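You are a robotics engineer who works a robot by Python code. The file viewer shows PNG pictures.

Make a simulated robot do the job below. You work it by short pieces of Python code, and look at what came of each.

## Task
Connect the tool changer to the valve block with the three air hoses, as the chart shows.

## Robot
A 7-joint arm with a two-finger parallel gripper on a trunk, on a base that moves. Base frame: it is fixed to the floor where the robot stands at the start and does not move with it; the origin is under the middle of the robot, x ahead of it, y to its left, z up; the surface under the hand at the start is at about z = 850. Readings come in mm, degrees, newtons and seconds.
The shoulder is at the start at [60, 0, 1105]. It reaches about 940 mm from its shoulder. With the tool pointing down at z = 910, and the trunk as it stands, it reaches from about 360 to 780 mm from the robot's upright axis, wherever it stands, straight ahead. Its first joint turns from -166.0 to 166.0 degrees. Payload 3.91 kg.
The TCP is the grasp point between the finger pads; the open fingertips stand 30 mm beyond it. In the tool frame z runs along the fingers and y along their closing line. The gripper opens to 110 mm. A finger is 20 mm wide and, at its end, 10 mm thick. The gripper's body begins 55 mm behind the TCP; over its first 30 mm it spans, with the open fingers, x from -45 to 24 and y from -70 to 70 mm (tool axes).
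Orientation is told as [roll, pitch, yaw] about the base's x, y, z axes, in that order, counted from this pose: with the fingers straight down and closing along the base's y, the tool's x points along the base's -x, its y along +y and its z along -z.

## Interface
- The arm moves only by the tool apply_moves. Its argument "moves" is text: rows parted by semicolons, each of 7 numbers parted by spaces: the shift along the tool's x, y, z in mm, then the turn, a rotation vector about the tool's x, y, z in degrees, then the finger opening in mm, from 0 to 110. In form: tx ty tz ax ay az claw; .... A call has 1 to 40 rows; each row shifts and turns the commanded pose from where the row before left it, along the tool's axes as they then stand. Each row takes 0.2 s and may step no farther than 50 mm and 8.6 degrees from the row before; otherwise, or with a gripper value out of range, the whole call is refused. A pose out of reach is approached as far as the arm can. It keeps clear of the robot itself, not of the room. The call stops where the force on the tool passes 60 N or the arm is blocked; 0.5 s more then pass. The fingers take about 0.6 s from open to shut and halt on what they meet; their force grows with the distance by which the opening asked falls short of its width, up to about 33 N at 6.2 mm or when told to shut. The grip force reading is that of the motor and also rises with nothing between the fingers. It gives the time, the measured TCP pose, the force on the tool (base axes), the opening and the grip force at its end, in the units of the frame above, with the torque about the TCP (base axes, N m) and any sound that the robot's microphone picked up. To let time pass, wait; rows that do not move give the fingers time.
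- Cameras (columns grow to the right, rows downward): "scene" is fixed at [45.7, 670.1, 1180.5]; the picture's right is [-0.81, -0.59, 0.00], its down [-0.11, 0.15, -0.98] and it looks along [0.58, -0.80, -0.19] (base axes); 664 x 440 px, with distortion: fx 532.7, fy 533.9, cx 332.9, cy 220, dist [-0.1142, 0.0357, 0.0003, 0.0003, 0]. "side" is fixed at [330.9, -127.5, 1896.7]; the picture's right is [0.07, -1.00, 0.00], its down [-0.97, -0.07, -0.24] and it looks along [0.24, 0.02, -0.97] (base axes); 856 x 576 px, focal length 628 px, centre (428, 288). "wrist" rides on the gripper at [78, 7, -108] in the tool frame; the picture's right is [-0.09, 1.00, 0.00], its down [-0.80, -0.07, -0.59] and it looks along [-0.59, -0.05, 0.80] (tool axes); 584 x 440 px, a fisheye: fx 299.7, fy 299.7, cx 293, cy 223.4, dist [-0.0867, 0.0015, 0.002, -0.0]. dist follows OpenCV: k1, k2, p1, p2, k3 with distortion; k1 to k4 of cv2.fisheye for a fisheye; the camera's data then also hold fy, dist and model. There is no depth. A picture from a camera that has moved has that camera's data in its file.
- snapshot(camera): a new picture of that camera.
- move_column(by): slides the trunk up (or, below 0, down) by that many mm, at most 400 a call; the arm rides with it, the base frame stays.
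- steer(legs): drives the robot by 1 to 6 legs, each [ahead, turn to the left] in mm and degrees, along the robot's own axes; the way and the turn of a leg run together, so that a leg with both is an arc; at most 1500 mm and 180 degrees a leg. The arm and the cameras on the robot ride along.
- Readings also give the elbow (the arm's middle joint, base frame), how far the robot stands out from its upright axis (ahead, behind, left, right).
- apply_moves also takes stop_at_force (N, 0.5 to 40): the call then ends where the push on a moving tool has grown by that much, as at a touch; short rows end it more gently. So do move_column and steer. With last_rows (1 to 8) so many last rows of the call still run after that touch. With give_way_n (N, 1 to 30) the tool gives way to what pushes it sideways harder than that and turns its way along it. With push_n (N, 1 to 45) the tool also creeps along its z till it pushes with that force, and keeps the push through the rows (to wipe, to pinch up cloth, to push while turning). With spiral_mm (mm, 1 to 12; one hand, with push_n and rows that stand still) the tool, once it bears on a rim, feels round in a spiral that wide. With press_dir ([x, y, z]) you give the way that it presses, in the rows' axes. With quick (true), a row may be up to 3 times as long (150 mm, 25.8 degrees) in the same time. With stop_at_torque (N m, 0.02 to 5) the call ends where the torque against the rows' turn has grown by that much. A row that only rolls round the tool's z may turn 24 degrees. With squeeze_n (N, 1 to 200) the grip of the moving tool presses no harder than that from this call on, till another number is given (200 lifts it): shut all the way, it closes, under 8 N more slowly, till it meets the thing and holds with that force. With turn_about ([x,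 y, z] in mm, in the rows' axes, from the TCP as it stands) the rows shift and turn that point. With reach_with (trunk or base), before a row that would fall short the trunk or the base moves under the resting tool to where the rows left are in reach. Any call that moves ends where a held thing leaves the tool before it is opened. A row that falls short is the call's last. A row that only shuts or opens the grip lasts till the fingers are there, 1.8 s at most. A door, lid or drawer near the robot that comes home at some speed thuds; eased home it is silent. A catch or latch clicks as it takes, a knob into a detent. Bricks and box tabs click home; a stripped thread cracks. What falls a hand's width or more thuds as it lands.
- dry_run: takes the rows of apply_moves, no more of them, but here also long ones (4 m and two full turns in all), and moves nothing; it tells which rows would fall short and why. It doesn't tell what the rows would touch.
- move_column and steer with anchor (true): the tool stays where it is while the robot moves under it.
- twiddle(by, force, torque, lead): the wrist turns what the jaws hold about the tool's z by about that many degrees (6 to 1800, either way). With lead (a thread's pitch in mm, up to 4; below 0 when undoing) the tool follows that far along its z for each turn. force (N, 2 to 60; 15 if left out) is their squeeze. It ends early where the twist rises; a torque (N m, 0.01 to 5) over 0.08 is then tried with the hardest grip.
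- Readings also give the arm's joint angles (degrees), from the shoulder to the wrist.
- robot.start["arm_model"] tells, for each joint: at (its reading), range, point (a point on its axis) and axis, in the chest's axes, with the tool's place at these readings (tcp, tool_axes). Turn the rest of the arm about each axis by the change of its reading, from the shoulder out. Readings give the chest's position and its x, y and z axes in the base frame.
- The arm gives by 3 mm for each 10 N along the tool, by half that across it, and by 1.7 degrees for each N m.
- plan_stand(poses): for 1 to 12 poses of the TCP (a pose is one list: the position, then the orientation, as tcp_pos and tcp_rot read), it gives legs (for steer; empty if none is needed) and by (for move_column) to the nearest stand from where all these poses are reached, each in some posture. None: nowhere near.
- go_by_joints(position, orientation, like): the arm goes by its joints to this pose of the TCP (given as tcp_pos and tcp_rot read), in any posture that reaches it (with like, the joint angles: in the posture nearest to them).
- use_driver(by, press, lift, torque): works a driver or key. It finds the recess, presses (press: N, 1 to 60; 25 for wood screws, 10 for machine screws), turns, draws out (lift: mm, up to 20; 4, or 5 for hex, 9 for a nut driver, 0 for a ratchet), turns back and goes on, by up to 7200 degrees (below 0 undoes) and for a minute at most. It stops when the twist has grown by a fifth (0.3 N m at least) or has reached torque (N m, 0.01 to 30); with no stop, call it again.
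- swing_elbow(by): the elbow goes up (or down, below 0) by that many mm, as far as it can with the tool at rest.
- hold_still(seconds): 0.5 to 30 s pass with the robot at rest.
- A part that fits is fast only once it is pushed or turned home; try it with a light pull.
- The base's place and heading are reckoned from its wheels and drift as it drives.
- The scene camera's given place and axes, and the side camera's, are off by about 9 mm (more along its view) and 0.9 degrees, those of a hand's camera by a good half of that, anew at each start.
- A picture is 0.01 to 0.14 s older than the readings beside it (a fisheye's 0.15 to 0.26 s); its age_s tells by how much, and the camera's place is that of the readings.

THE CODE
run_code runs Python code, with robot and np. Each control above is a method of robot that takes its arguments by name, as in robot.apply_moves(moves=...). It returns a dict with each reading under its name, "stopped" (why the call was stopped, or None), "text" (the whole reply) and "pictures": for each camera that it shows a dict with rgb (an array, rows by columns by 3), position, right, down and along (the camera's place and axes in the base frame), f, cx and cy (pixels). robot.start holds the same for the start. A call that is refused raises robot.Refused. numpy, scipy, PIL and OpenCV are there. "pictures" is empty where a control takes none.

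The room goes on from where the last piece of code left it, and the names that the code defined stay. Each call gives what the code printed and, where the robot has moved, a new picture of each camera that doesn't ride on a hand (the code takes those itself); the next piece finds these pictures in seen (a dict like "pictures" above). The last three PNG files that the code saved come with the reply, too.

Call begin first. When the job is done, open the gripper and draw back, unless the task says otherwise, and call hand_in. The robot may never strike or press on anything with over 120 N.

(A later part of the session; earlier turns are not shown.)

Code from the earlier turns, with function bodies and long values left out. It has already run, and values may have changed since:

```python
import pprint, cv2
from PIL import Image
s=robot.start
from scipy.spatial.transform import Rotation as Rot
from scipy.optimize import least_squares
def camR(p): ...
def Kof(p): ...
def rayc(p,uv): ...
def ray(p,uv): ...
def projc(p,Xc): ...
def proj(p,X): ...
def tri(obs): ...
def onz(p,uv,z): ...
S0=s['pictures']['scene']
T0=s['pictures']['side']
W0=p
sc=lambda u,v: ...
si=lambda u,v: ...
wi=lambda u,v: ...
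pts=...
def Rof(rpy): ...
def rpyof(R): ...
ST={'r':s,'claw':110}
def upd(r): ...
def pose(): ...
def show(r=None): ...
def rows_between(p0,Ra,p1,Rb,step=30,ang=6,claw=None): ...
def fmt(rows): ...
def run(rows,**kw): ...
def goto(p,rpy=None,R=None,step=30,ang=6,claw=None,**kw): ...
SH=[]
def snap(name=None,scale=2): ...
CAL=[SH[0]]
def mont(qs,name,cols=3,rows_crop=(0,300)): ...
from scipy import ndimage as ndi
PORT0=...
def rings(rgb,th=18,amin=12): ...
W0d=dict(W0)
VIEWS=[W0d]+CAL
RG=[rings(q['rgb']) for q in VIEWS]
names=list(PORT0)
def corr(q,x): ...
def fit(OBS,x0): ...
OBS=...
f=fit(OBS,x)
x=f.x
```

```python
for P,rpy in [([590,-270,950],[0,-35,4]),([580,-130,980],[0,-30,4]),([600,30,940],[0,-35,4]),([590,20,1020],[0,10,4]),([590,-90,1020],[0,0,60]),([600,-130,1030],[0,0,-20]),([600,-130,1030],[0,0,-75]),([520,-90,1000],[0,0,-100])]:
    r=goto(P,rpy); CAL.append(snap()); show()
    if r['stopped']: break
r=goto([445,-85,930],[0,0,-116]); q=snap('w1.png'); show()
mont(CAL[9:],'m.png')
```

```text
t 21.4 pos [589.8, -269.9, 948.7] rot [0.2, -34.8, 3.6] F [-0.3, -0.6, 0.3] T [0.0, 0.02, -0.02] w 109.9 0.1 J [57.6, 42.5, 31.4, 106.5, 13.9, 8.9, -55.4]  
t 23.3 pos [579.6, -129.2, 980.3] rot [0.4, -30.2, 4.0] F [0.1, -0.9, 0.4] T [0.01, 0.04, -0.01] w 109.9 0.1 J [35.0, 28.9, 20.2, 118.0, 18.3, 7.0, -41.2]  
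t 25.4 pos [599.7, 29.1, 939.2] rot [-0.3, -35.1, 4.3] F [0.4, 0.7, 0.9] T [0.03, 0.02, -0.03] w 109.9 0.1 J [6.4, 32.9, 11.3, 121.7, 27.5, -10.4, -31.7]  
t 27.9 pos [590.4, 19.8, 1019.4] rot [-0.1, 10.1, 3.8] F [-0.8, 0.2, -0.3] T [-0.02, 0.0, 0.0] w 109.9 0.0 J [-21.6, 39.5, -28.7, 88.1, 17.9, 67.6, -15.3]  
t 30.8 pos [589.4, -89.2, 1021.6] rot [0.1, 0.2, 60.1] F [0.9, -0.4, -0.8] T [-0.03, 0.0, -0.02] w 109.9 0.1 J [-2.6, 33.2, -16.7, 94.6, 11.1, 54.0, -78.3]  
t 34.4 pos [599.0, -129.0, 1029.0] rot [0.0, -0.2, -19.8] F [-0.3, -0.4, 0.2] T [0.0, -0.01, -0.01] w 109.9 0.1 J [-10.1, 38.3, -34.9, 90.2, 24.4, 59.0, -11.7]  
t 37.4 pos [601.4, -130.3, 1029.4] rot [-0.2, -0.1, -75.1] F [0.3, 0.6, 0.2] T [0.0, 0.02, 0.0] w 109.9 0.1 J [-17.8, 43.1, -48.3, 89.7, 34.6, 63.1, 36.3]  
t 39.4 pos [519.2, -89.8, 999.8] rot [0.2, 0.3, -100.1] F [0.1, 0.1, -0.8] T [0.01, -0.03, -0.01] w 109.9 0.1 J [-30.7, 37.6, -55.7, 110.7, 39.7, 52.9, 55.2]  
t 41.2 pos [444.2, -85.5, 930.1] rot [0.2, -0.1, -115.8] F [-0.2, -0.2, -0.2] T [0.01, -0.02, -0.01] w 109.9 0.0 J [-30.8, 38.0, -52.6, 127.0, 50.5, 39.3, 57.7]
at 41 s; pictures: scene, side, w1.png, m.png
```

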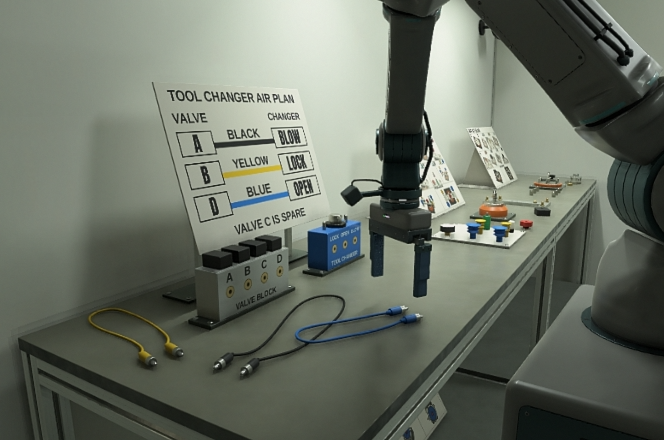

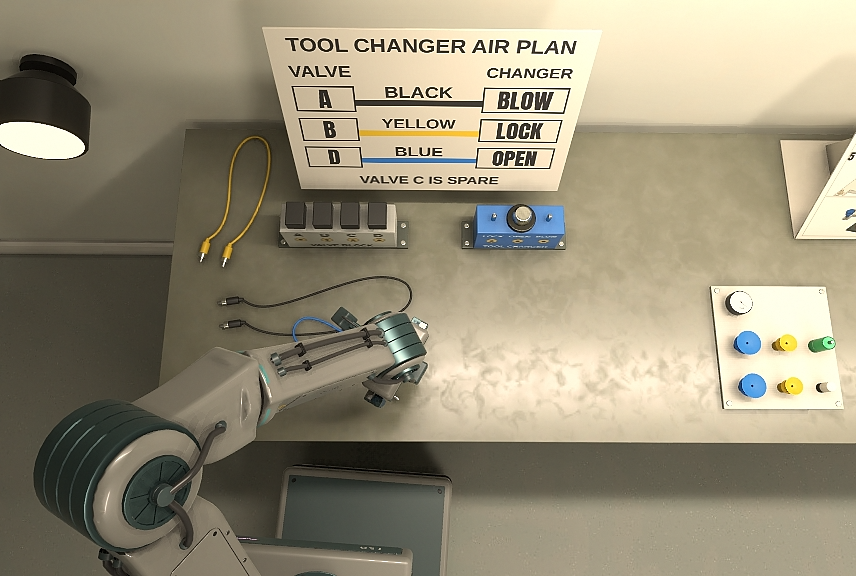

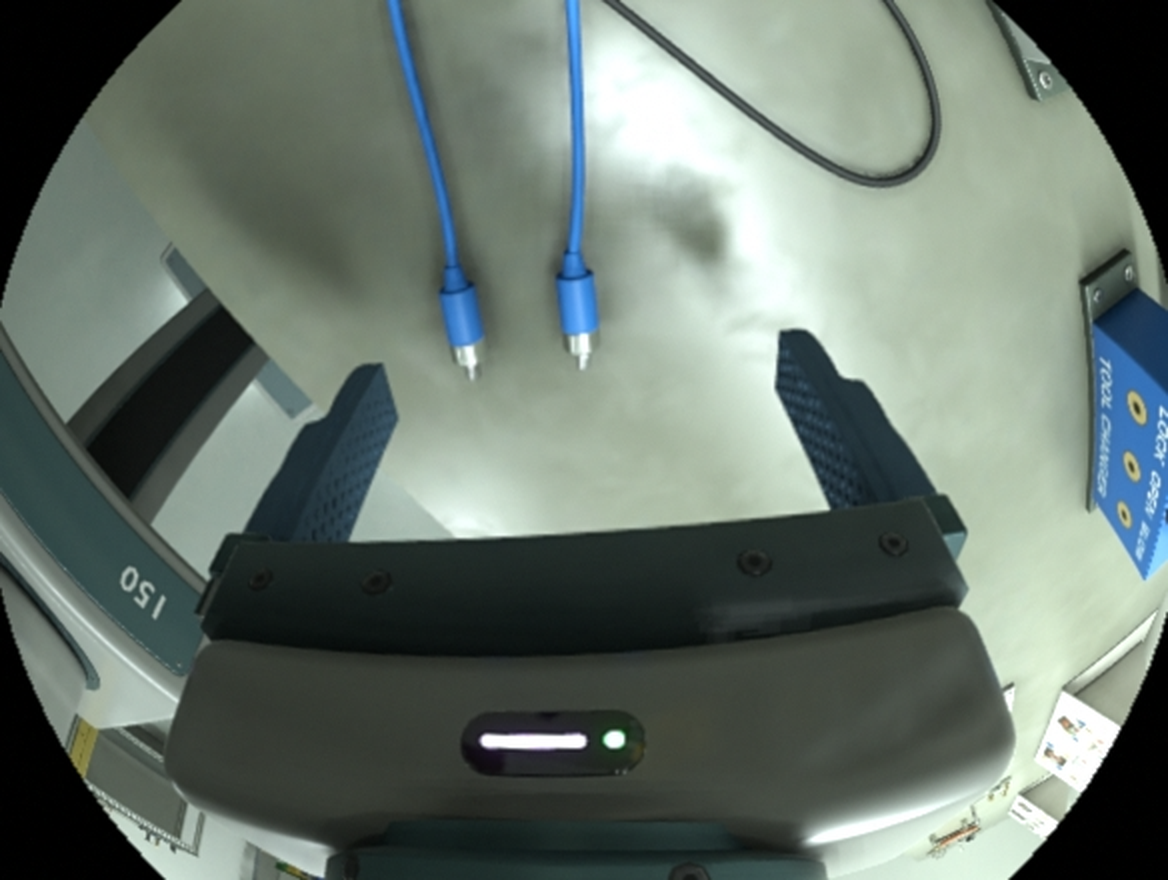

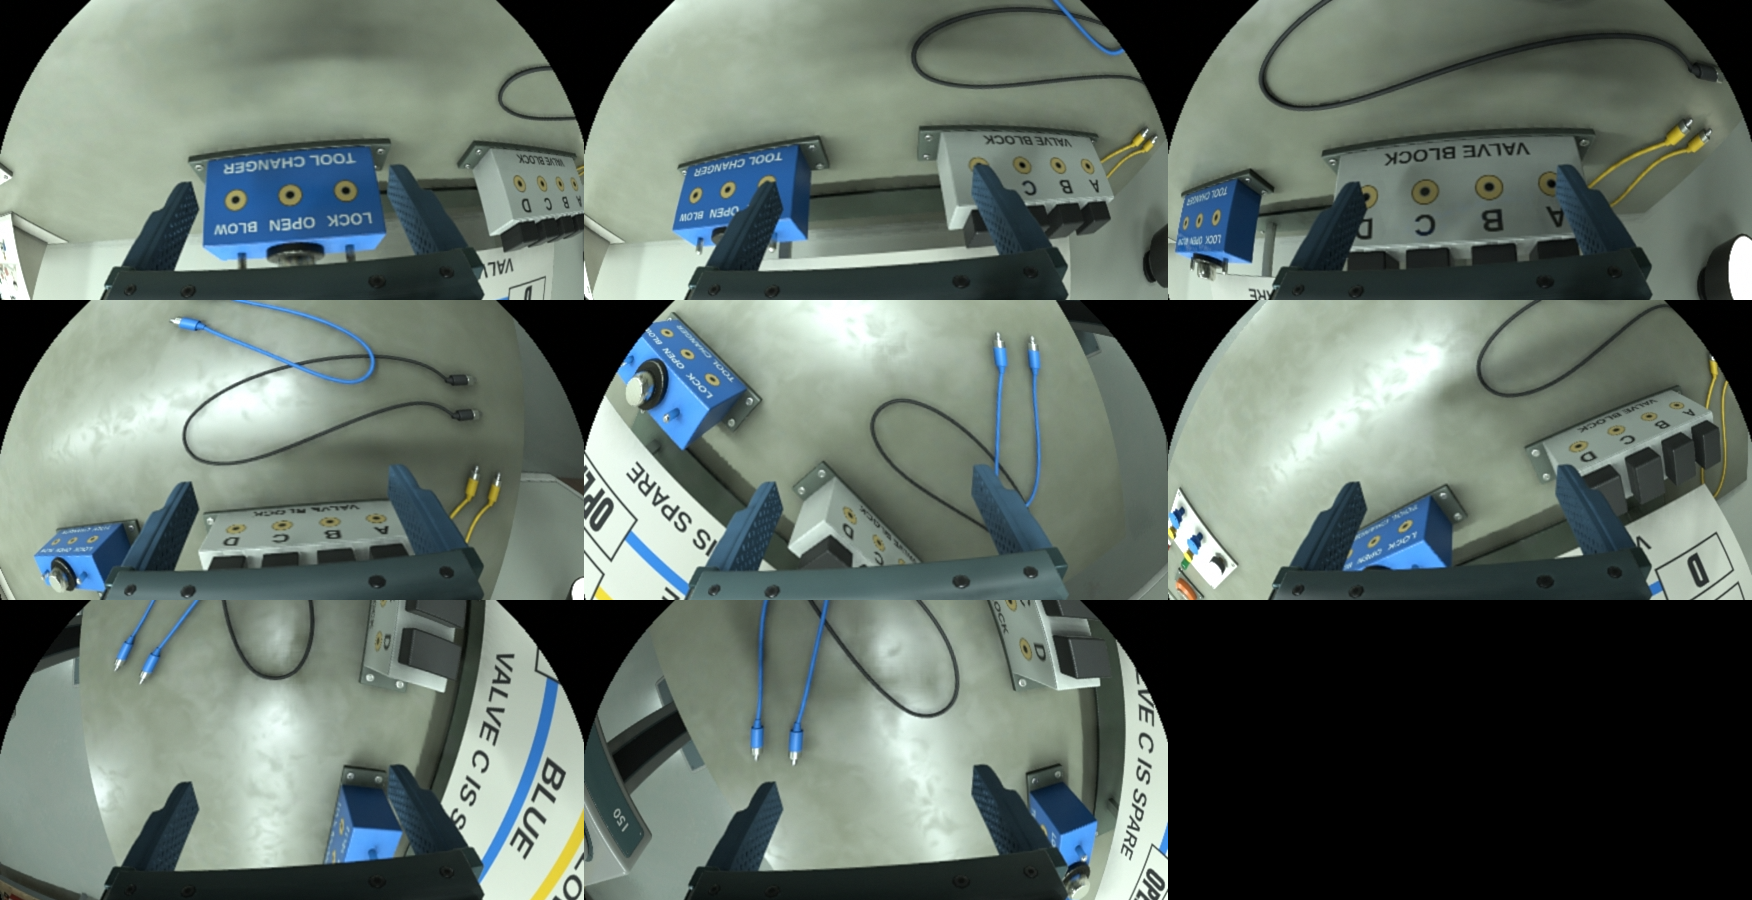

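```python
CAL.append(q)
VIEWS=[W0d]+CAL
RG=[rings(q['rgb']) for q in VIEWS]
PORT0['BLOW']=[676,-314.4,903]; x[-3:]=PORT0['BLOW']
for it,thr in enumerate([6,4,2.5]):
    OBS=[]
    for i,q in enumerate(VIEWS):
        rg=RG[i]
        if len(rg)==0: continue
        for k,X in zip(names,x[6:].reshape(-1,3)):
            uv=proj(corr(q,x),X)[0]
            d=np.linalg.norm(rg[:,:2]-uv,axis=1); j=d.argmin()
            if d[j]<thr and rg[j,3]>0.97 and uv[1]<262: OBS.append((i,k,rg[j,:2],q))
    f=fit(OBS,x); x=f.x
    print(len(OBS),x[:6])
E=f.fun[:2*len(OBS)].reshape(-1,2)
for i in range(len(VIEWS)):
    idx=[j for j,o in enumerate(OBS) if o[0]==i]
    if idx: print(i,len(idx),E[idx].mean(0),np.abs(E[idx]).max())
print(x[:6]); print(x[6:].reshape(-1,3))
print(np.sqrt(np.diag(np.linalg.inv(f.jac.T@f.jac)))*0.3)
XC=x[:6].copy(); PORT=dict(zip(names,x[6:].reshape(-1,3).copy()))
offs=np.array([q['tR'].T@(corr(q,XC)['position']-q['tp']) for q in VIEWS]); print(offs.mean(0),offs.std(0))
rv=np.array([Rot.from_matrix(q['tR'].T@camR(corr(q,XC))).as_rotvec(degrees=True) for q in VIEWS]); print(rv.mean(0),rv.std(0))
CT=offs.mean(0); CR=Rot.from_rotvec(rv.mean(0),degrees=True).as_matrix()
WT=dict(W0); WT['position']=CT; WT['right'],WT['down'],WT['along']=CR.T   # wrist camera in tool frame
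for X in [[10,55,30],[-10,55,30],[10,-55,30],[-10,-55,30]]: print(X,proj(WT,X)*2+.5)
def crop(q,u,v,h=40,sc=10,name=None,marks=()):
    u0=int(round(u))-h;v0=int(round(v))-h
    im=Image.fromarray(q['rgb']).crop((u0,v0,u0+2*h,v0+2*h)).resize((2*h*sc,2*h*sc),Image.BICUBIC)
    a=np.array(im)
    for m in marks: cv2.drawMarker(a,(int(round((m[0]-u0+.5)*sc)),int(round((m[1]-v0+.5)*sc))),(255,0,0),cv2.MARKER_CROSS,9,1)
    if name: Image.fromarray(a).save(name)
    return a,(lambda U,V:(u0+U/sc-.5,v0+V/sc-.5))
q=CAL[-1]
a,g=crop(q,262,160,h=50,name='c1.png')
a2,_=crop(q,400,190,h=50); a3,_=crop(q,185,200,h=50); Image.fromarray(np.hstack([a3,a2])).save('c2.png')
```

```text
70 [ 0.18  0.03 -0.01  1.48  2.32 -6.33]
69 [ 0.17  0.02 -0.01  1.77  2.33 -6.36]
68 [ 0.17  0.03  0.    1.69  2.38 -6.4 ]
0 4 [-0.01  0.15] 0.2500488848018847
1 4 [ 0.52 -0.04] 0.5757243450927945
2 5 [-0.12  0.06] 0.4344271206073813
3 6 [-0.12  0.37] 0.7346240775007118
4 2 [-0.58 -1.72] 1.8560389752796027
5 5 [0.03 1.22] 1.499092907884176
6 4 [ 0.11 -0.24] 0.4595813527697885
7 4 [0.31 0.04] 0.5055939000573062
8 5 [-0.03  0.3 ] 0.3876706285965099
9 1 [0.43 0.16] 0.42938951778171486
10 6 [-0.65  0.26] 0.9181426811609299
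11 5 [ 0.17 -0.51] 0.6588074314983032
12 2 [-0.64 -1.39] 1.657372812605928
13 4 [0.11 0.04] 0.4099945053686156
14 4 [ 0.3  -0.92] 1.166369073351575
15 3 [ 0.58 -0.16] 0.6610336264842545
17 1 [-0.4  0.6] 0.5976598017346575
18 3 [-0.34 -0.47] 0.5582143076061357
[ 0.17  0.03  0.    1.69  2.38 -6.4 ]
[[ 647.08   95.49  900.8 ]
 [ 649.99   51.6   900.99]
 [ 653.11    7.76  900.69]
 [ 656.48  -36.05  900.26]
 [ 668.74 -224.85  901.25]
 [ 672.13 -268.39  901.16]
 [ 675.54 -312.45  900.82]]
[0.04 0.03 0.03 0.24 0.33 0.23 0.3  0.24 0.45 0.24 0.21 0.38 0.23 0.21 0.37 0.2  0.19 0.37 0.31 0.23 0.4  0.35 0.27 0.4  0.35 0.28 0.4 ]
[  79.2     8.34 -115.31] [1.31 0.99 0.91]
[-27.47 -29.98  91.51] [0.12 0.1  0.06]
[10, 55, 30] [[776.62 325.27]]
[-10, 55, 30] [[772.16 386.9 ]]
[10, -55, 30] [[386.61 356.35]]
[-10, -55, 30] [[402.84 414.43]]
at 41 s; pictures: c1.png, c2.png
```

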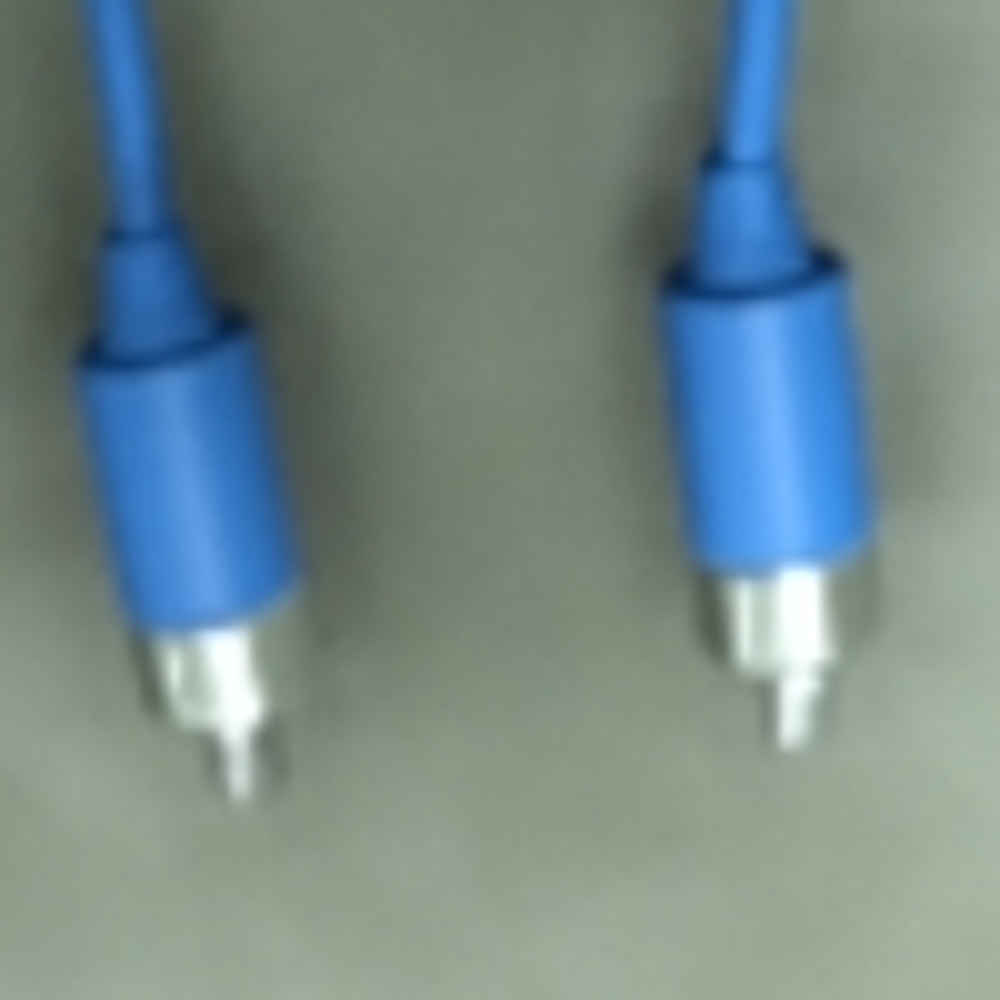

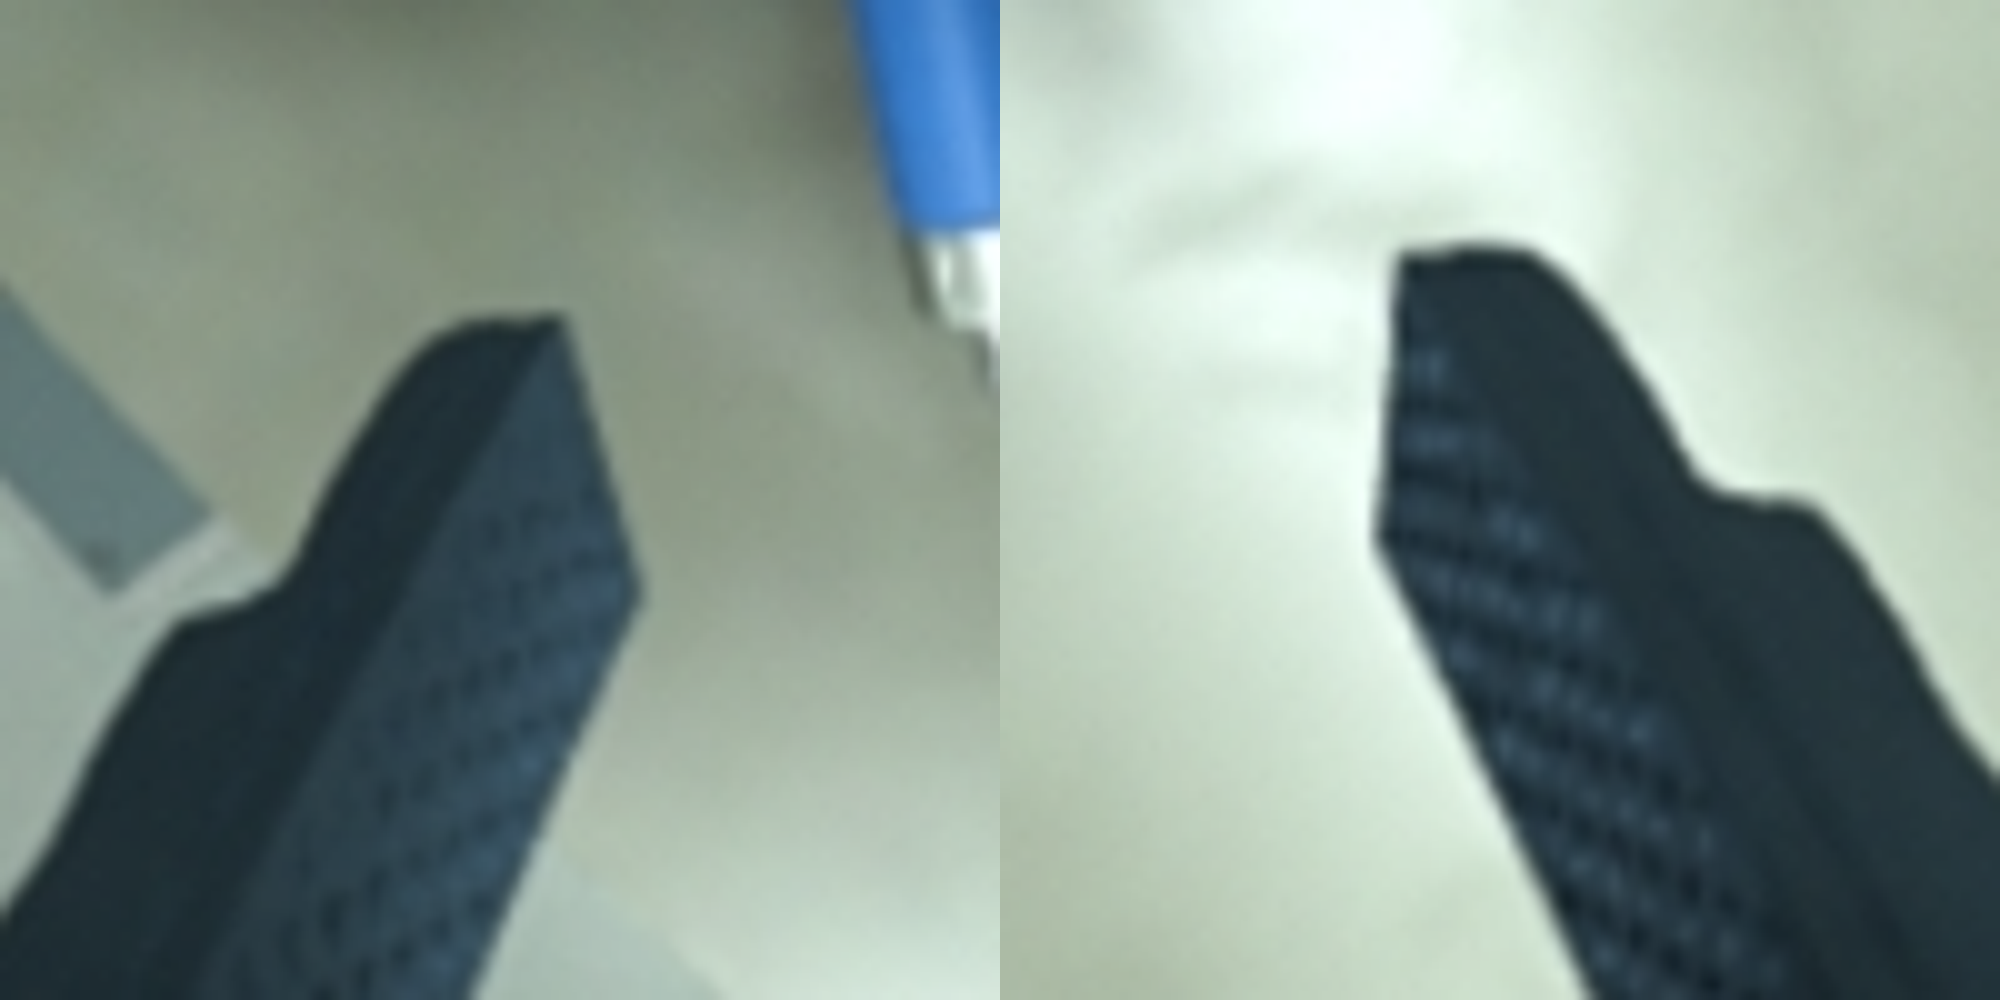

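```python
FC=[((1,55),(389.5,165.2)),((-1,55),(387,193.8)),((1,-55),(191,181)),((-1,-55),(199,209))]
def camfrom(q,ct,cr):
    q2=dict(q); q2['position']=q['tp']+q['tR']@ct; q2['right'],q2['down'],q2['along']=(q['tR']@cr).T; return q2
def res2(y,wf=1):
    ct=y[3:6]; cr=Rot.from_rotvec(y[:3],degrees=True).as_matrix(); P=y[7:].reshape(-1,3); out=[]
    for i,k,uv,q in OBS: out+=list(proj(camfrom(q,ct,cr),P[names.index(k)])[0]-uv)
    w=dict(W0); w['position']=ct; w['right'],w['down'],w['along']=cr.T
    for (sx,yy),uv in FC: out+=list(wf*(proj(w,[sx*y[6],yy,30])[0]-uv))
    return np.array(out)
y0=np.r_[rv.mean(0),CT,9.5,x[6:]]
for wf in (0.01,2):
    f2=least_squares(res2,y0,loss='soft_l1',f_scale=0.7,args=(wf,))
    print(f2.x[:7]); print(f2.x[7:].reshape(-1,3)); print('rms',np.sqrt((f2.fun[:-8]**2).mean()),np.sqrt((E**2).mean()),f2.fun[-8:]/wf)
for q in VIEWS: print(q['tR'].T@(q['position']-q['tp']),Rot.from_matrix(q['tR'].T@camR(q)).as_rotvec(degrees=True))
for i in range(3):
    r=robot.hold_still(seconds=0.5); z=robot.snapshot(camera='wrist'); print(r['tcp_pos'],r['tcp_rot'],z['pictures']['wrist']['position'],z.get('tcp_pos'))
```

```text
[ -27.48  -29.92   91.6    79.42    9.51 -114.82    9.42]
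[[ 647.54   97.22  900.15]
 [ 650.31   53.18  900.28]
 [ 653.14    9.57  900.55]
 [ 656.65  -34.08  899.7 ]
 [ 669.79 -223.78  899.8 ]
 [ 672.91 -267.56  899.9 ]
 [ 676.45 -311.85  899.61]]
rms 0.6808833421253655 0.516524160182967 [-3.44 -1.05 -2.94 -0.55  0.15 -0.87 -0.07 -1.57]
[ -27.56  -29.85   91.59   79.39    8.59 -113.31    9.44]
[[ 647.5    96.69  899.05]
 [ 650.27   52.65  899.28]
 [ 653.2     9.05  899.51]
 [ 656.83  -34.39  898.29]
 [ 670.15 -224.25  898.45]
 [ 673.37 -267.95  898.56]
 [ 676.66 -312.14  898.46]]
rms 0.7111103909424787 0.516524160182967 [-1.6  -0.05 -1.25  0.66  0.37  0.14  0.24 -0.31]
[  77.8    6.1 -107.3] [-27.59 -30.13  91.49]
[  77.7    6.2 -108.3] [-27.6  -30.17  91.5 ]
[  78.3     6.22 -107.45] [-27.49 -30.15  91.34]
[  76.84    5.   -108.91] [-27.45 -30.08  91.49]
[  75.67    6.31 -109.51] [-27.67 -30.13  91.5 ]
[  80.39    5.11 -106.82] [-27.54 -30.25  91.5 ]
[  77.38    5.82 -108.63] [-27.59 -30.01  91.46]
[  76.68    5.93 -109.54] [-27.47 -30.27  91.41]
[  78.07    6.51 -108.78] [-27.6  -30.2   91.44]
[  79.16    7.55 -109.58] [-27.65 -30.04  91.41]
[  77.65    6.89 -108.75] [-27.79 -29.99  91.59]
[  77.74    6.19 -108.96] [-27.53 -30.32  91.52]
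[  76.34    7.62 -108.7 ] [-27.41 -30.12  91.47]
[  79.95    6.77 -109.18] [-27.55 -30.18  91.39]
[  77.95    6.91 -107.62] [-27.62 -30.34  91.5 ]
[  75.78    4.89 -108.47] [-27.57 -30.16  91.56]
[  76.04    6.34 -109.96] [-27.84 -30.09  91.53]
[  76.39    8.01 -109.47] [-27.64 -30.02  91.57]
[  76.09    8.83 -110.3 ] [-27.35 -30.13  91.54]
[444.3, -85.5, 930.1] [0.1, -0.1, -115.8] [ 485.1  -20.5 1040.3] None
[444.3, -85.5, 930.1] [0.1, -0.1, -115.8] [ 485.   -20.5 1040.3] None
[444.3, -85.5, 930.1] [0.1, -0.1, -115.8] [ 485.   -20.5 1040.3] None
at 43 s; pictures: scene, side
```

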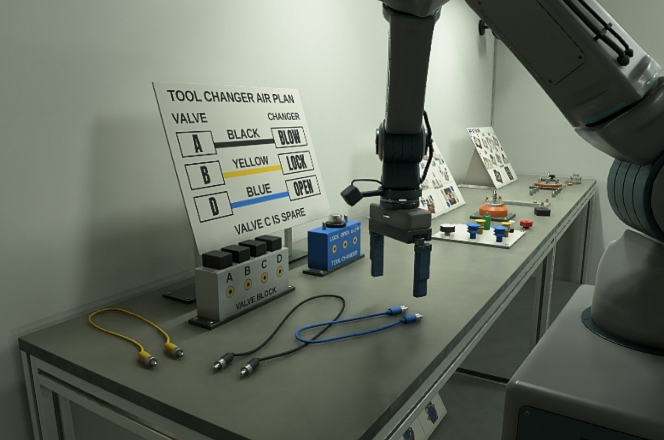

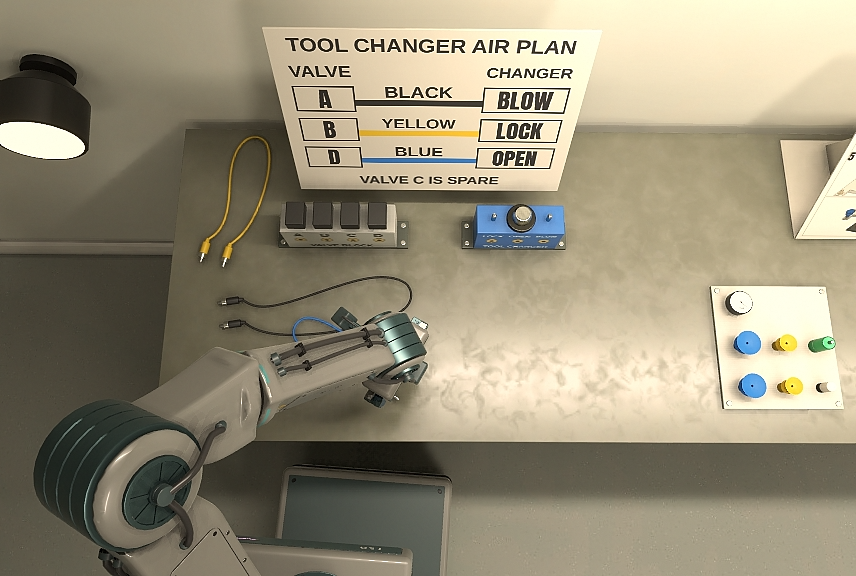

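```python
NOM_T=np.array([q['tR'].T@(q['position']-q['tp']) for q in VIEWS]).mean(0)
NOM_R=Rot.from_rotvec(np.array([Rot.from_matrix(q['tR'].T@camR(q)).as_rotvec() for q in VIEWS]).mean(0)).as_matrix()
def avgtool(q):
    R2=Rot.from_matrix(camR(q)).as_matrix()@NOM_R.T
    R=Rot.from_matrix([q['tR'],R2]).mean().as_matrix()
    return 0.5*(q['tp']+np.array(q['position'])-R@NOM_T),R
def camat(q,tp,tR,ct,cr):
    q2=dict(q); q2['position']=tp+tR@ct; q2['right'],q2['down'],q2['along']=(tR@cr).T; q2['tp']=tp;q2['tR']=tR; return q2
AV=[avgtool(q) for q in VIEWS]; nv=len(VIEWS)
def res3(y):
    ct=y[3:6]; cr=Rot.from_rotvec(y[:3],degrees=True).as_matrix(); P=y[7:28].reshape(-1,3); N=y[28:].reshape(-1,6); out=[]
    cams=[camat(q,AV[i][0]+N[i,:3],Rot.from_rotvec(N[i,3:],degrees=True).as_matrix()@AV[i][1],ct,cr) for i,q in enumerate(VIEWS)]
    for i,k,uv,q in OBS: out+=list((proj(cams[i],P[names.index(k)])[0]-uv)/0.2)
    w=dict(W0); w['position']=ct; w['right'],w['down'],w['along']=cr.T
    for (sx,yy),uv in FC: out+=list((proj(w,[sx*y[6],yy,30])[0]-uv)/0.6)
    out+=list((N[:,:3]/0.55).ravel())+list((N[:,3:]/0.08).ravel())+list((P[:,2]-P[:,2].mean())/0.1)
    return np.array(out)
f3=least_squares(res3,np.r_[f2.x,np.zeros(nv*6)],loss='soft_l1',f_scale=2)
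y=f3.x; print(y[:7]); print(y[7:28].reshape(-1,3)); print(np.sqrt((f3.fun[:2*len(OBS)]**2).mean())*.2, f3.fun[2*len(OBS):2*len(OBS)+8]*.6); print(np.sqrt(np.diag(np.linalg.inv(f3.jac.T@f3.jac)))[:28])
N=y[28:].reshape(-1,6); print(N.std(0))
CT=y[3:6].copy(); CR=Rot.from_rotvec(y[:3],degrees=True).as_matrix(); PORT=dict(zip(names,y[7:28].reshape(-1,3).copy()))
WT=dict(W0); WT['position']=CT; WT['right'],WT['down'],WT['along']=CR.T
def wc(q): return camat(q,*avgtool(q),CT,CR)
PP=np.array(list(PORT.values())); k=np.polyfit(PP[:,1],PP[:,0],1); print('yaw',-np.degrees(np.arctan(k[0])),PP[:,0]-np.polyval(k,PP[:,1]))
VC=[wc(q) for q in VIEWS]
# crops of blue plug in several views
ims=[];G=[]
for i in [1,2,14,16,17,18]:
    uv=proj(VC[i],[428,-78,857])[0]
    a,g=crop(VC[i],*uv,h=40,sc=8); ims.append(a);G.append((i,g))
Image.fromarray(np.vstack([np.hstack(ims[:3]),np.hstack(ims[3:])])).save('c1.png')
```

```text
[ -27.57  -29.98   91.56   79.54    8.57 -113.15    9.4 ]
[[ 647.5    96.06  899.04]
 [ 650.5    52.18  899.03]
 [ 653.62    8.43  899.03]
 [ 656.62  -35.36  898.97]
 [ 669.7  -224.43  899.03]
 [ 672.79 -268.11  899.02]
 [ 675.83 -311.87  899.01]]
0.0630043715231802 [-1.17 -0.04 -0.85  0.53  0.71  0.04  0.56 -0.54]
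[0.08 0.08 0.06 0.33 0.29 0.4  0.21 0.37 0.34 0.44 0.33 0.31 0.43 0.31 0.29 0.43 0.3  0.28 0.43 0.4  0.32 0.43 0.46 0.36 0.43 0.51 0.42 0.43]
[0.39 0.4  0.27 0.02 0.02 0.02]
yaw 3.971515453089424 [ 0.01 -0.04  0.04  0.   -0.04  0.01  0.02]
at 43 s; pictures: c1.png
```

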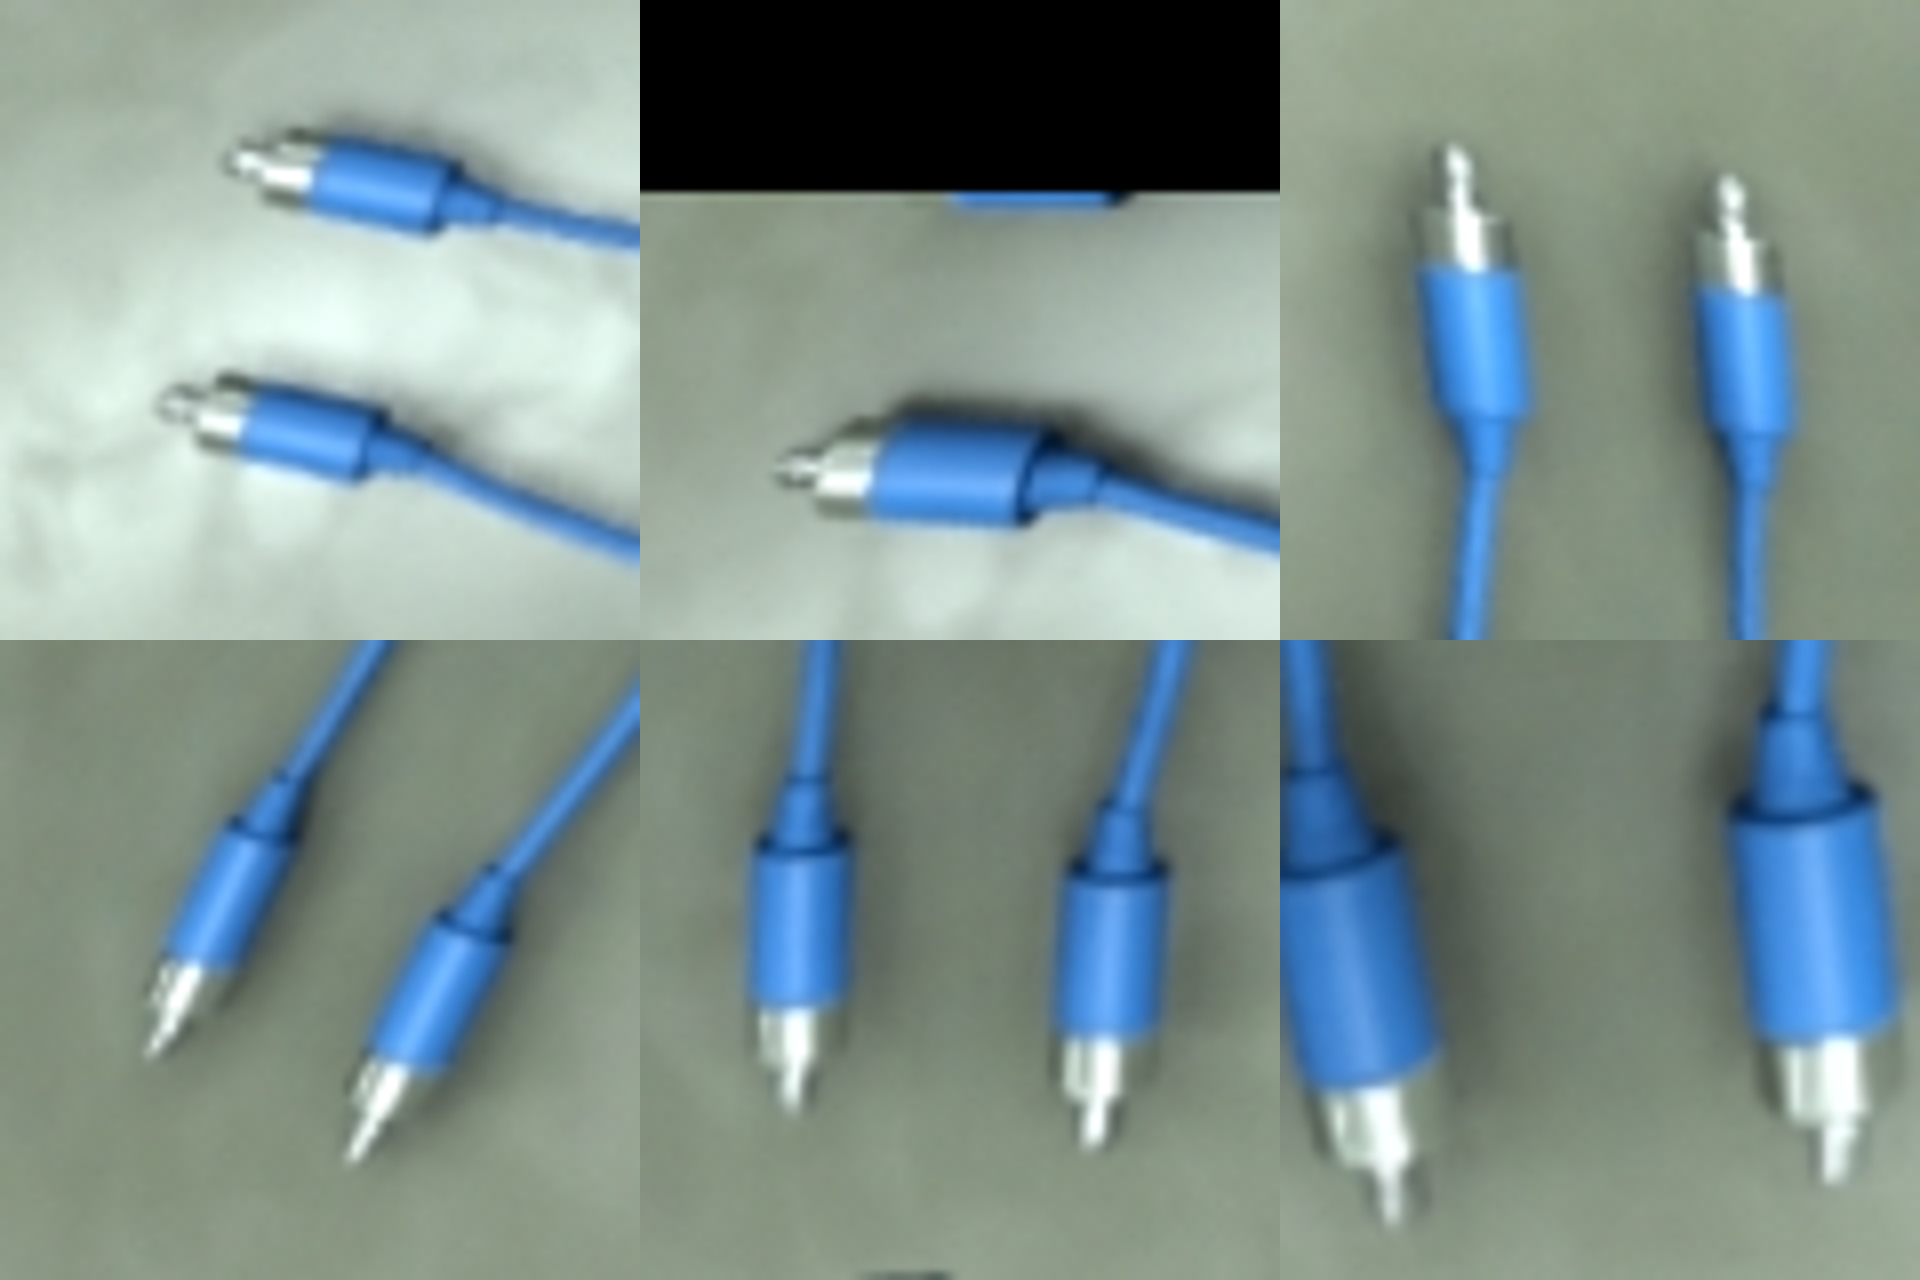

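```python
F={'tip':[(158,400),(138,468),(175,143),(350,525),(453,510),(555,545)],
'bnd':[(238,425),(232,475),(190,268),(410,425),(465,398),(547,398)],
'rear':[(365,445),(382,478),(203,415),(472,293),(477,240),(525,180)],
'boot':[(428,458),(460,485),(208,475),(495,232),(484,168),(515,72)]}
B1={}
for k,v in F.items():
    B1[k],e=tri([(VC[i],g(*uv)) for (i,g),uv in zip(G,v)]); print(k,B1[k],e,np.linalg.norm((B1[k]-B1['tip'])[:2]))
d=B1['tip']-B1['boot']; print(np.degrees(np.arctan2(d[1],d[0])))
i,g=G[5]; print('dia',np.linalg.norm(onz(VC[i],g(455,250),856)-onz(VC[i],g(604,235),856)))
F2={'tip':[(226,160),None,(448,173),(150,420),(153,472),(112,585)],'bnd':[(312,175),None,(463,292),(197,325),(158,367),(92,450)],'rear':[(445,195),None,(470,432),(260,200),(163,212),(48,230)]}
B2={}
for k,v in F2.items():
    B2[k],e=tri([(VC[i],g(*uv)) for (i,g),uv in zip(G,v) if uv]); print(k,B2[k],e,np.linalg.norm((B2[k]-B2['tip'])[:2]))
# correct fixed cameras
sobs=[(PORT[k],sc(*pts[k][0])) for k in names]+[(B1['tip'],sc(*pts['b1tip'][0])),(B2['tip'],sc(*pts['b2tip'][0]))]
tobs=[(PORT[k],si(*pts[k][1])) for k in names]+[(B1['tip'],si(*pts['b1tip'][1])),(B2['tip'],si(*pts['b2tip'][1]))]
def fitcam(p,obs):
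    f=least_squares(lambda x:np.r_[np.concatenate([(proj(corr(p,x),X)[0]-uv)/0.4 for X,uv in obs]),x[:3]/0.7,x[3:]/7],np.zeros(6))
    print(f.x,f.fun[:-6]*.4); return f.x
XS=fitcam(S0,sobs); XT=fitcam(T0,tobs)
SC=corr(S0,XS); TC=corr(T0,XT)
for k,(a,b,c) in pts.items():
    if b and 'tip' in k: print(k,*tri([(SC,sc(*a)),(TC,si(*b))]))
for k,(a,b) in {'chTL':((153,83),(262,27)),'chTR':((298,89),(602,29)),'chBL':((199,255),(301,189)),'chBR':((331,217),(558,190)),'tabcorner':((19,338),(186,129)),
 'solA':(sc(640,357),si(347,325)),'knob':(sc(1102,184),si(1059,281))}.items():
    print(k,*tri([(SC,a),(TC,b)]))
```

```text
tip [ 434.14 -106.96  856.42] [0.3, 1.1, 0.2, 0.9, 0.9, 1.3] 0.0
bnd [441.84 -93.05 857.96] [1.0, 0.1, 1.3, 1.7, 0.9, 1.9] 15.902227014841563
rear [450.04 -74.79 856.8 ] [0.7, 0.2, 1.3, 1.1, 0.6, 1.7] 35.89111310900975
boot [453.81 -66.34 856.39] [0.6, 0.8, 0.3, 0.5, 0.2, 1.2] 45.13696047657674
-115.83914071112262
dia 12.585552244395132
tip [397.83 -89.19 856.76] [0.5, 0.1, 0.7, 1.1, 1.3] 0.0
bnd [405.36 -75.48 858.34] [0.7, 1.2, 1.1, 0.7, 2.0] 15.641151896308793
rear [413.46 -57.15 856.11] [0.6, 1.4, 1.1, 0.3, 1.6] 35.647191760190154
[-0.68  0.43 -0.26  7.91 -4.38  7.69] [ 0.1  -0.16  0.01  0.04 -0.03  0.05  0.03  0.08  0.08 -0.16 -0.15  0.01  0.    0.19 -0.22  0.51  0.19 -0.53]
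[-0.17  0.69 -0.3   2.16 -2.51 -9.66] [ 0.21 -0.02  0.41 -0.12  0.19 -0.29 -0.05 -0.06 -0.32 -0.16 -0.08 -0.32 -0.16 -0.12 -0.18  0.75 -0.01  0.31]
y1tip [608.1  272.81 855.63] [0.2, 0.1]
y2tip [603.01 232.81 854.72] [0.2, 0.1]
k1tip [537.11 233.45 852.68] [0.2, 0.2]
b1tip [ 434.74 -107.45  857.17] [0.4, 0.4]
b2tip [398.28 -89.18 855.76] [0.1, 0.1]
chTL [ 812.43  101.79 1229.31] [0.4, 0.6]
chTR [ 841.99 -317.18 1231.96] [0.4, 0.8]
chBL [718.48  95.06 946.71] [0.4, 0.5]
chBR [ 752.15 -326.99  939.82] [0.0, 0.1]
tabcorner [859.91 343.68 845.17] [0.2, 0.2]
solA [648.27 110.99 955.14] [1.5, 1.5]
knob [ 698.85 -267.49  958.94] [0.2, 0.3]
at 43 s; pictures: none, as the robot has not moved
```

```python
TILT=-5
def hold(t=0.5): return upd(robot.hold_still(seconds=t))
def grip(w,**kw):
    ST['claw']=w
    return upd(robot.apply_moves(moves='0 0 0 0 0 0 %g'%w,**kw))
def rel(d,step=30,**kw):
    p,R=pose(); return run(rows_between(np.zeros(3),R,np.array(d,float),R,step),**kw)
goto([470,-130,900],[0,TILT,-115],claw=30); hold(); show()
r=rel([0,0,-26],step=2,stop_at_force=3); print(r['text'])
r=hold(); show()
q=snap(); tp,tR=avgtool(q); print(tp, (tp+tR@[9.5,0,30]))
rel([0,0,25]); show()
```

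```text
t 44.2 pos [471.2, -130.5, 900.4] rot [-0.2, -4.8, -115.3] F [-0.2, 0.9, -0.2] T [0.02, 0.01, -0.03] w 30.0 0.0 J [-24.5, 46.4, -50.5, 119.3, 49.9, 39.7, 56.8]  
STOPPED stopped in row 12: the force on the tool changed by as much as was asked; the commanded pose now lies on the row's line, as far along as the tool got
time: 47.2
tcp_pos: [471.1, -129.6, 880.5]
tcp_rot: [-0.2, -4.8, -115.3]
ft_force: [-0.2, -0.7, 0.7]
wrist_torque: [0.0, -0.03, 0.03]
grip_width: 30.0
grip_force: 0.5
joint angles: [-23.3, 48.6, -48.6, 119.3, 53.1, 38.1, 54.8]
elbow: [346.6, 92.9, 1338.8]
joints allow a turn about the tool's z of: [130.0, -330.0]
trunk travel left (down, up): [-550.0, 60.0]
robot x, y, heading: [0.7, -0.3, 0.2]
stands out: [538.0, 250.0, 258.0, 258.0]
chest position: [-0.1, 1.0, 1104.6]
chest axes: [[1.0, 0.0, -0.0001], [0.0, 1.0, -0.0001], [0.0001, 0.0001, 1.0]]
stopped in row 12: the force on the tool changed by as much as was asked; the commanded pose now lies on the row's line, as far along as the tool got
t 47.7 pos [471.1, -129.5, 880.5] rot [-0.2, -4.8, -115.3] F [-0.2, 0.4, -0.1] T [-0.02, -0.01, 0.02] w 30.0 0.3 J [-23.4, 48.6, -48.6, 119.3, 53.1, 38.2, 54.8]  
[ 471.43 -130.39  880.85] [ 474.3  -124.07  850.15]
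t 48.9 pos [470.7, -129.8, 905.5] rot [-0.2, -4.8, -115.3] F [-0.3, -0.8, -0.3] T [-0.01, 0.0, -0.02] w 30.1 0.1 J [-25.5, 46.1, -51.6, 119.5, 49.9, 40.5, 56.9]
at 49 s; pictures: scene, side
```

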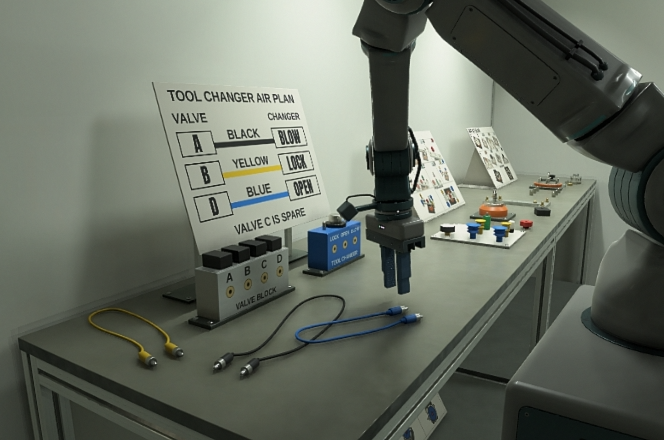

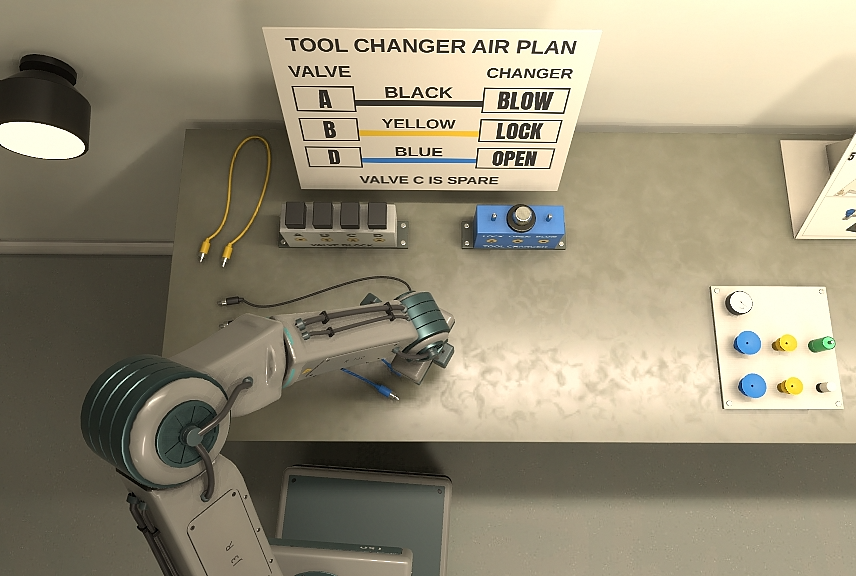

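```python
ZP=856.6; SG=27.; GZ=25.4
PROF=[(0,1.8),(2,2.8),(10,2.8),(10,6.3),(17,6.3),(17,6.5),(37,6.5),(37,4.3),(46,3)]
def dirv(yaw,el=0):
    a=np.radians(yaw);e=np.radians(el); return np.array([np.cos(a)*np.cos(e),np.sin(a)*np.cos(e),np.sin(e)])
def ringpts(tip,d,s_,r,n=24):
    u=np.cross(d,[0.01,0.02,1]);u/=np.linalg.norm(u);v=np.cross(d,u); t=np.linspace(0,2*np.pi,n,endpoint=False)
    return tip-d*s_+r*(np.outer(np.cos(t),u)+np.outer(np.sin(t),v))
def overlay(cam,plugs,center=None,h=45,sc_=10,extra=(),rgb=None):
    uv=proj(cam,plugs[0][0]-plugs[0][1]*22 if center is None else center)[0]
    c=dict(cam); 
    if rgb is not None: c['rgb']=rgb
    a,g=crop(c,*uv,h=h,sc=sc_); u0,v0=g(0,0)
    T=lambda P:np.round((proj(cam,P)-[u0,v0])*sc_).astype(np.int32)
    for tip,d in plugs:
        for (s1,r1),(s2,r2) in zip(PROF[:-1],PROF[1:]):
            if s1==s2: continue
            hl=cv2.convexHull(T(np.vstack([ringpts(tip,d,s1,r1),ringpts(tip,d,s2,r2)])))
            cv2.polylines(a,[hl],True,(255,0,0),1,cv2.LINE_AA)
    for X in extra: cv2.drawMarker(a,tuple(int(z) for z in T(X)[0]),(255,0,255),cv2.MARKER_CROSS,13,1)
    return a,g
def save(name,*ims): Image.fromarray(np.hstack(ims)).save(name)
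def grasp_pose(tip,yaw,dz=0,tilt=None):
    R=Rof([0,TILT if tilt is None else tilt,yaw]); Gp=np.array(tip)-dirv(yaw)*SG
    return Gp-R@[0,0,GZ]+[0,0,dz],R
tip=np.array([434.1,-107,ZP]); yaw=-115.8
p,R=grasp_pose(tip,yaw,25); goto(p,R=R,claw=34); q=wc(snap('w1.png')); show()
save('c1.png',overlay(q,[(tip,dirv(yaw))])[0],overlay(VC[17],[(tip,dirv(yaw))],h=30,sc_=15)[0])
```

```text
t 50.2 pos [446.6, -80.9, 907.9] rot [0.1, -4.9, -115.9] F [-0.3, -0.8, 0.4] T [0.01, 0.04, 0.0] w 34.0 0.0 J [-33.6, 42.9, -52.3, 125.9, 50.3, 37.3, 61.5]
at 50 s; pictures: scene, side, w1.png, c1.png
```

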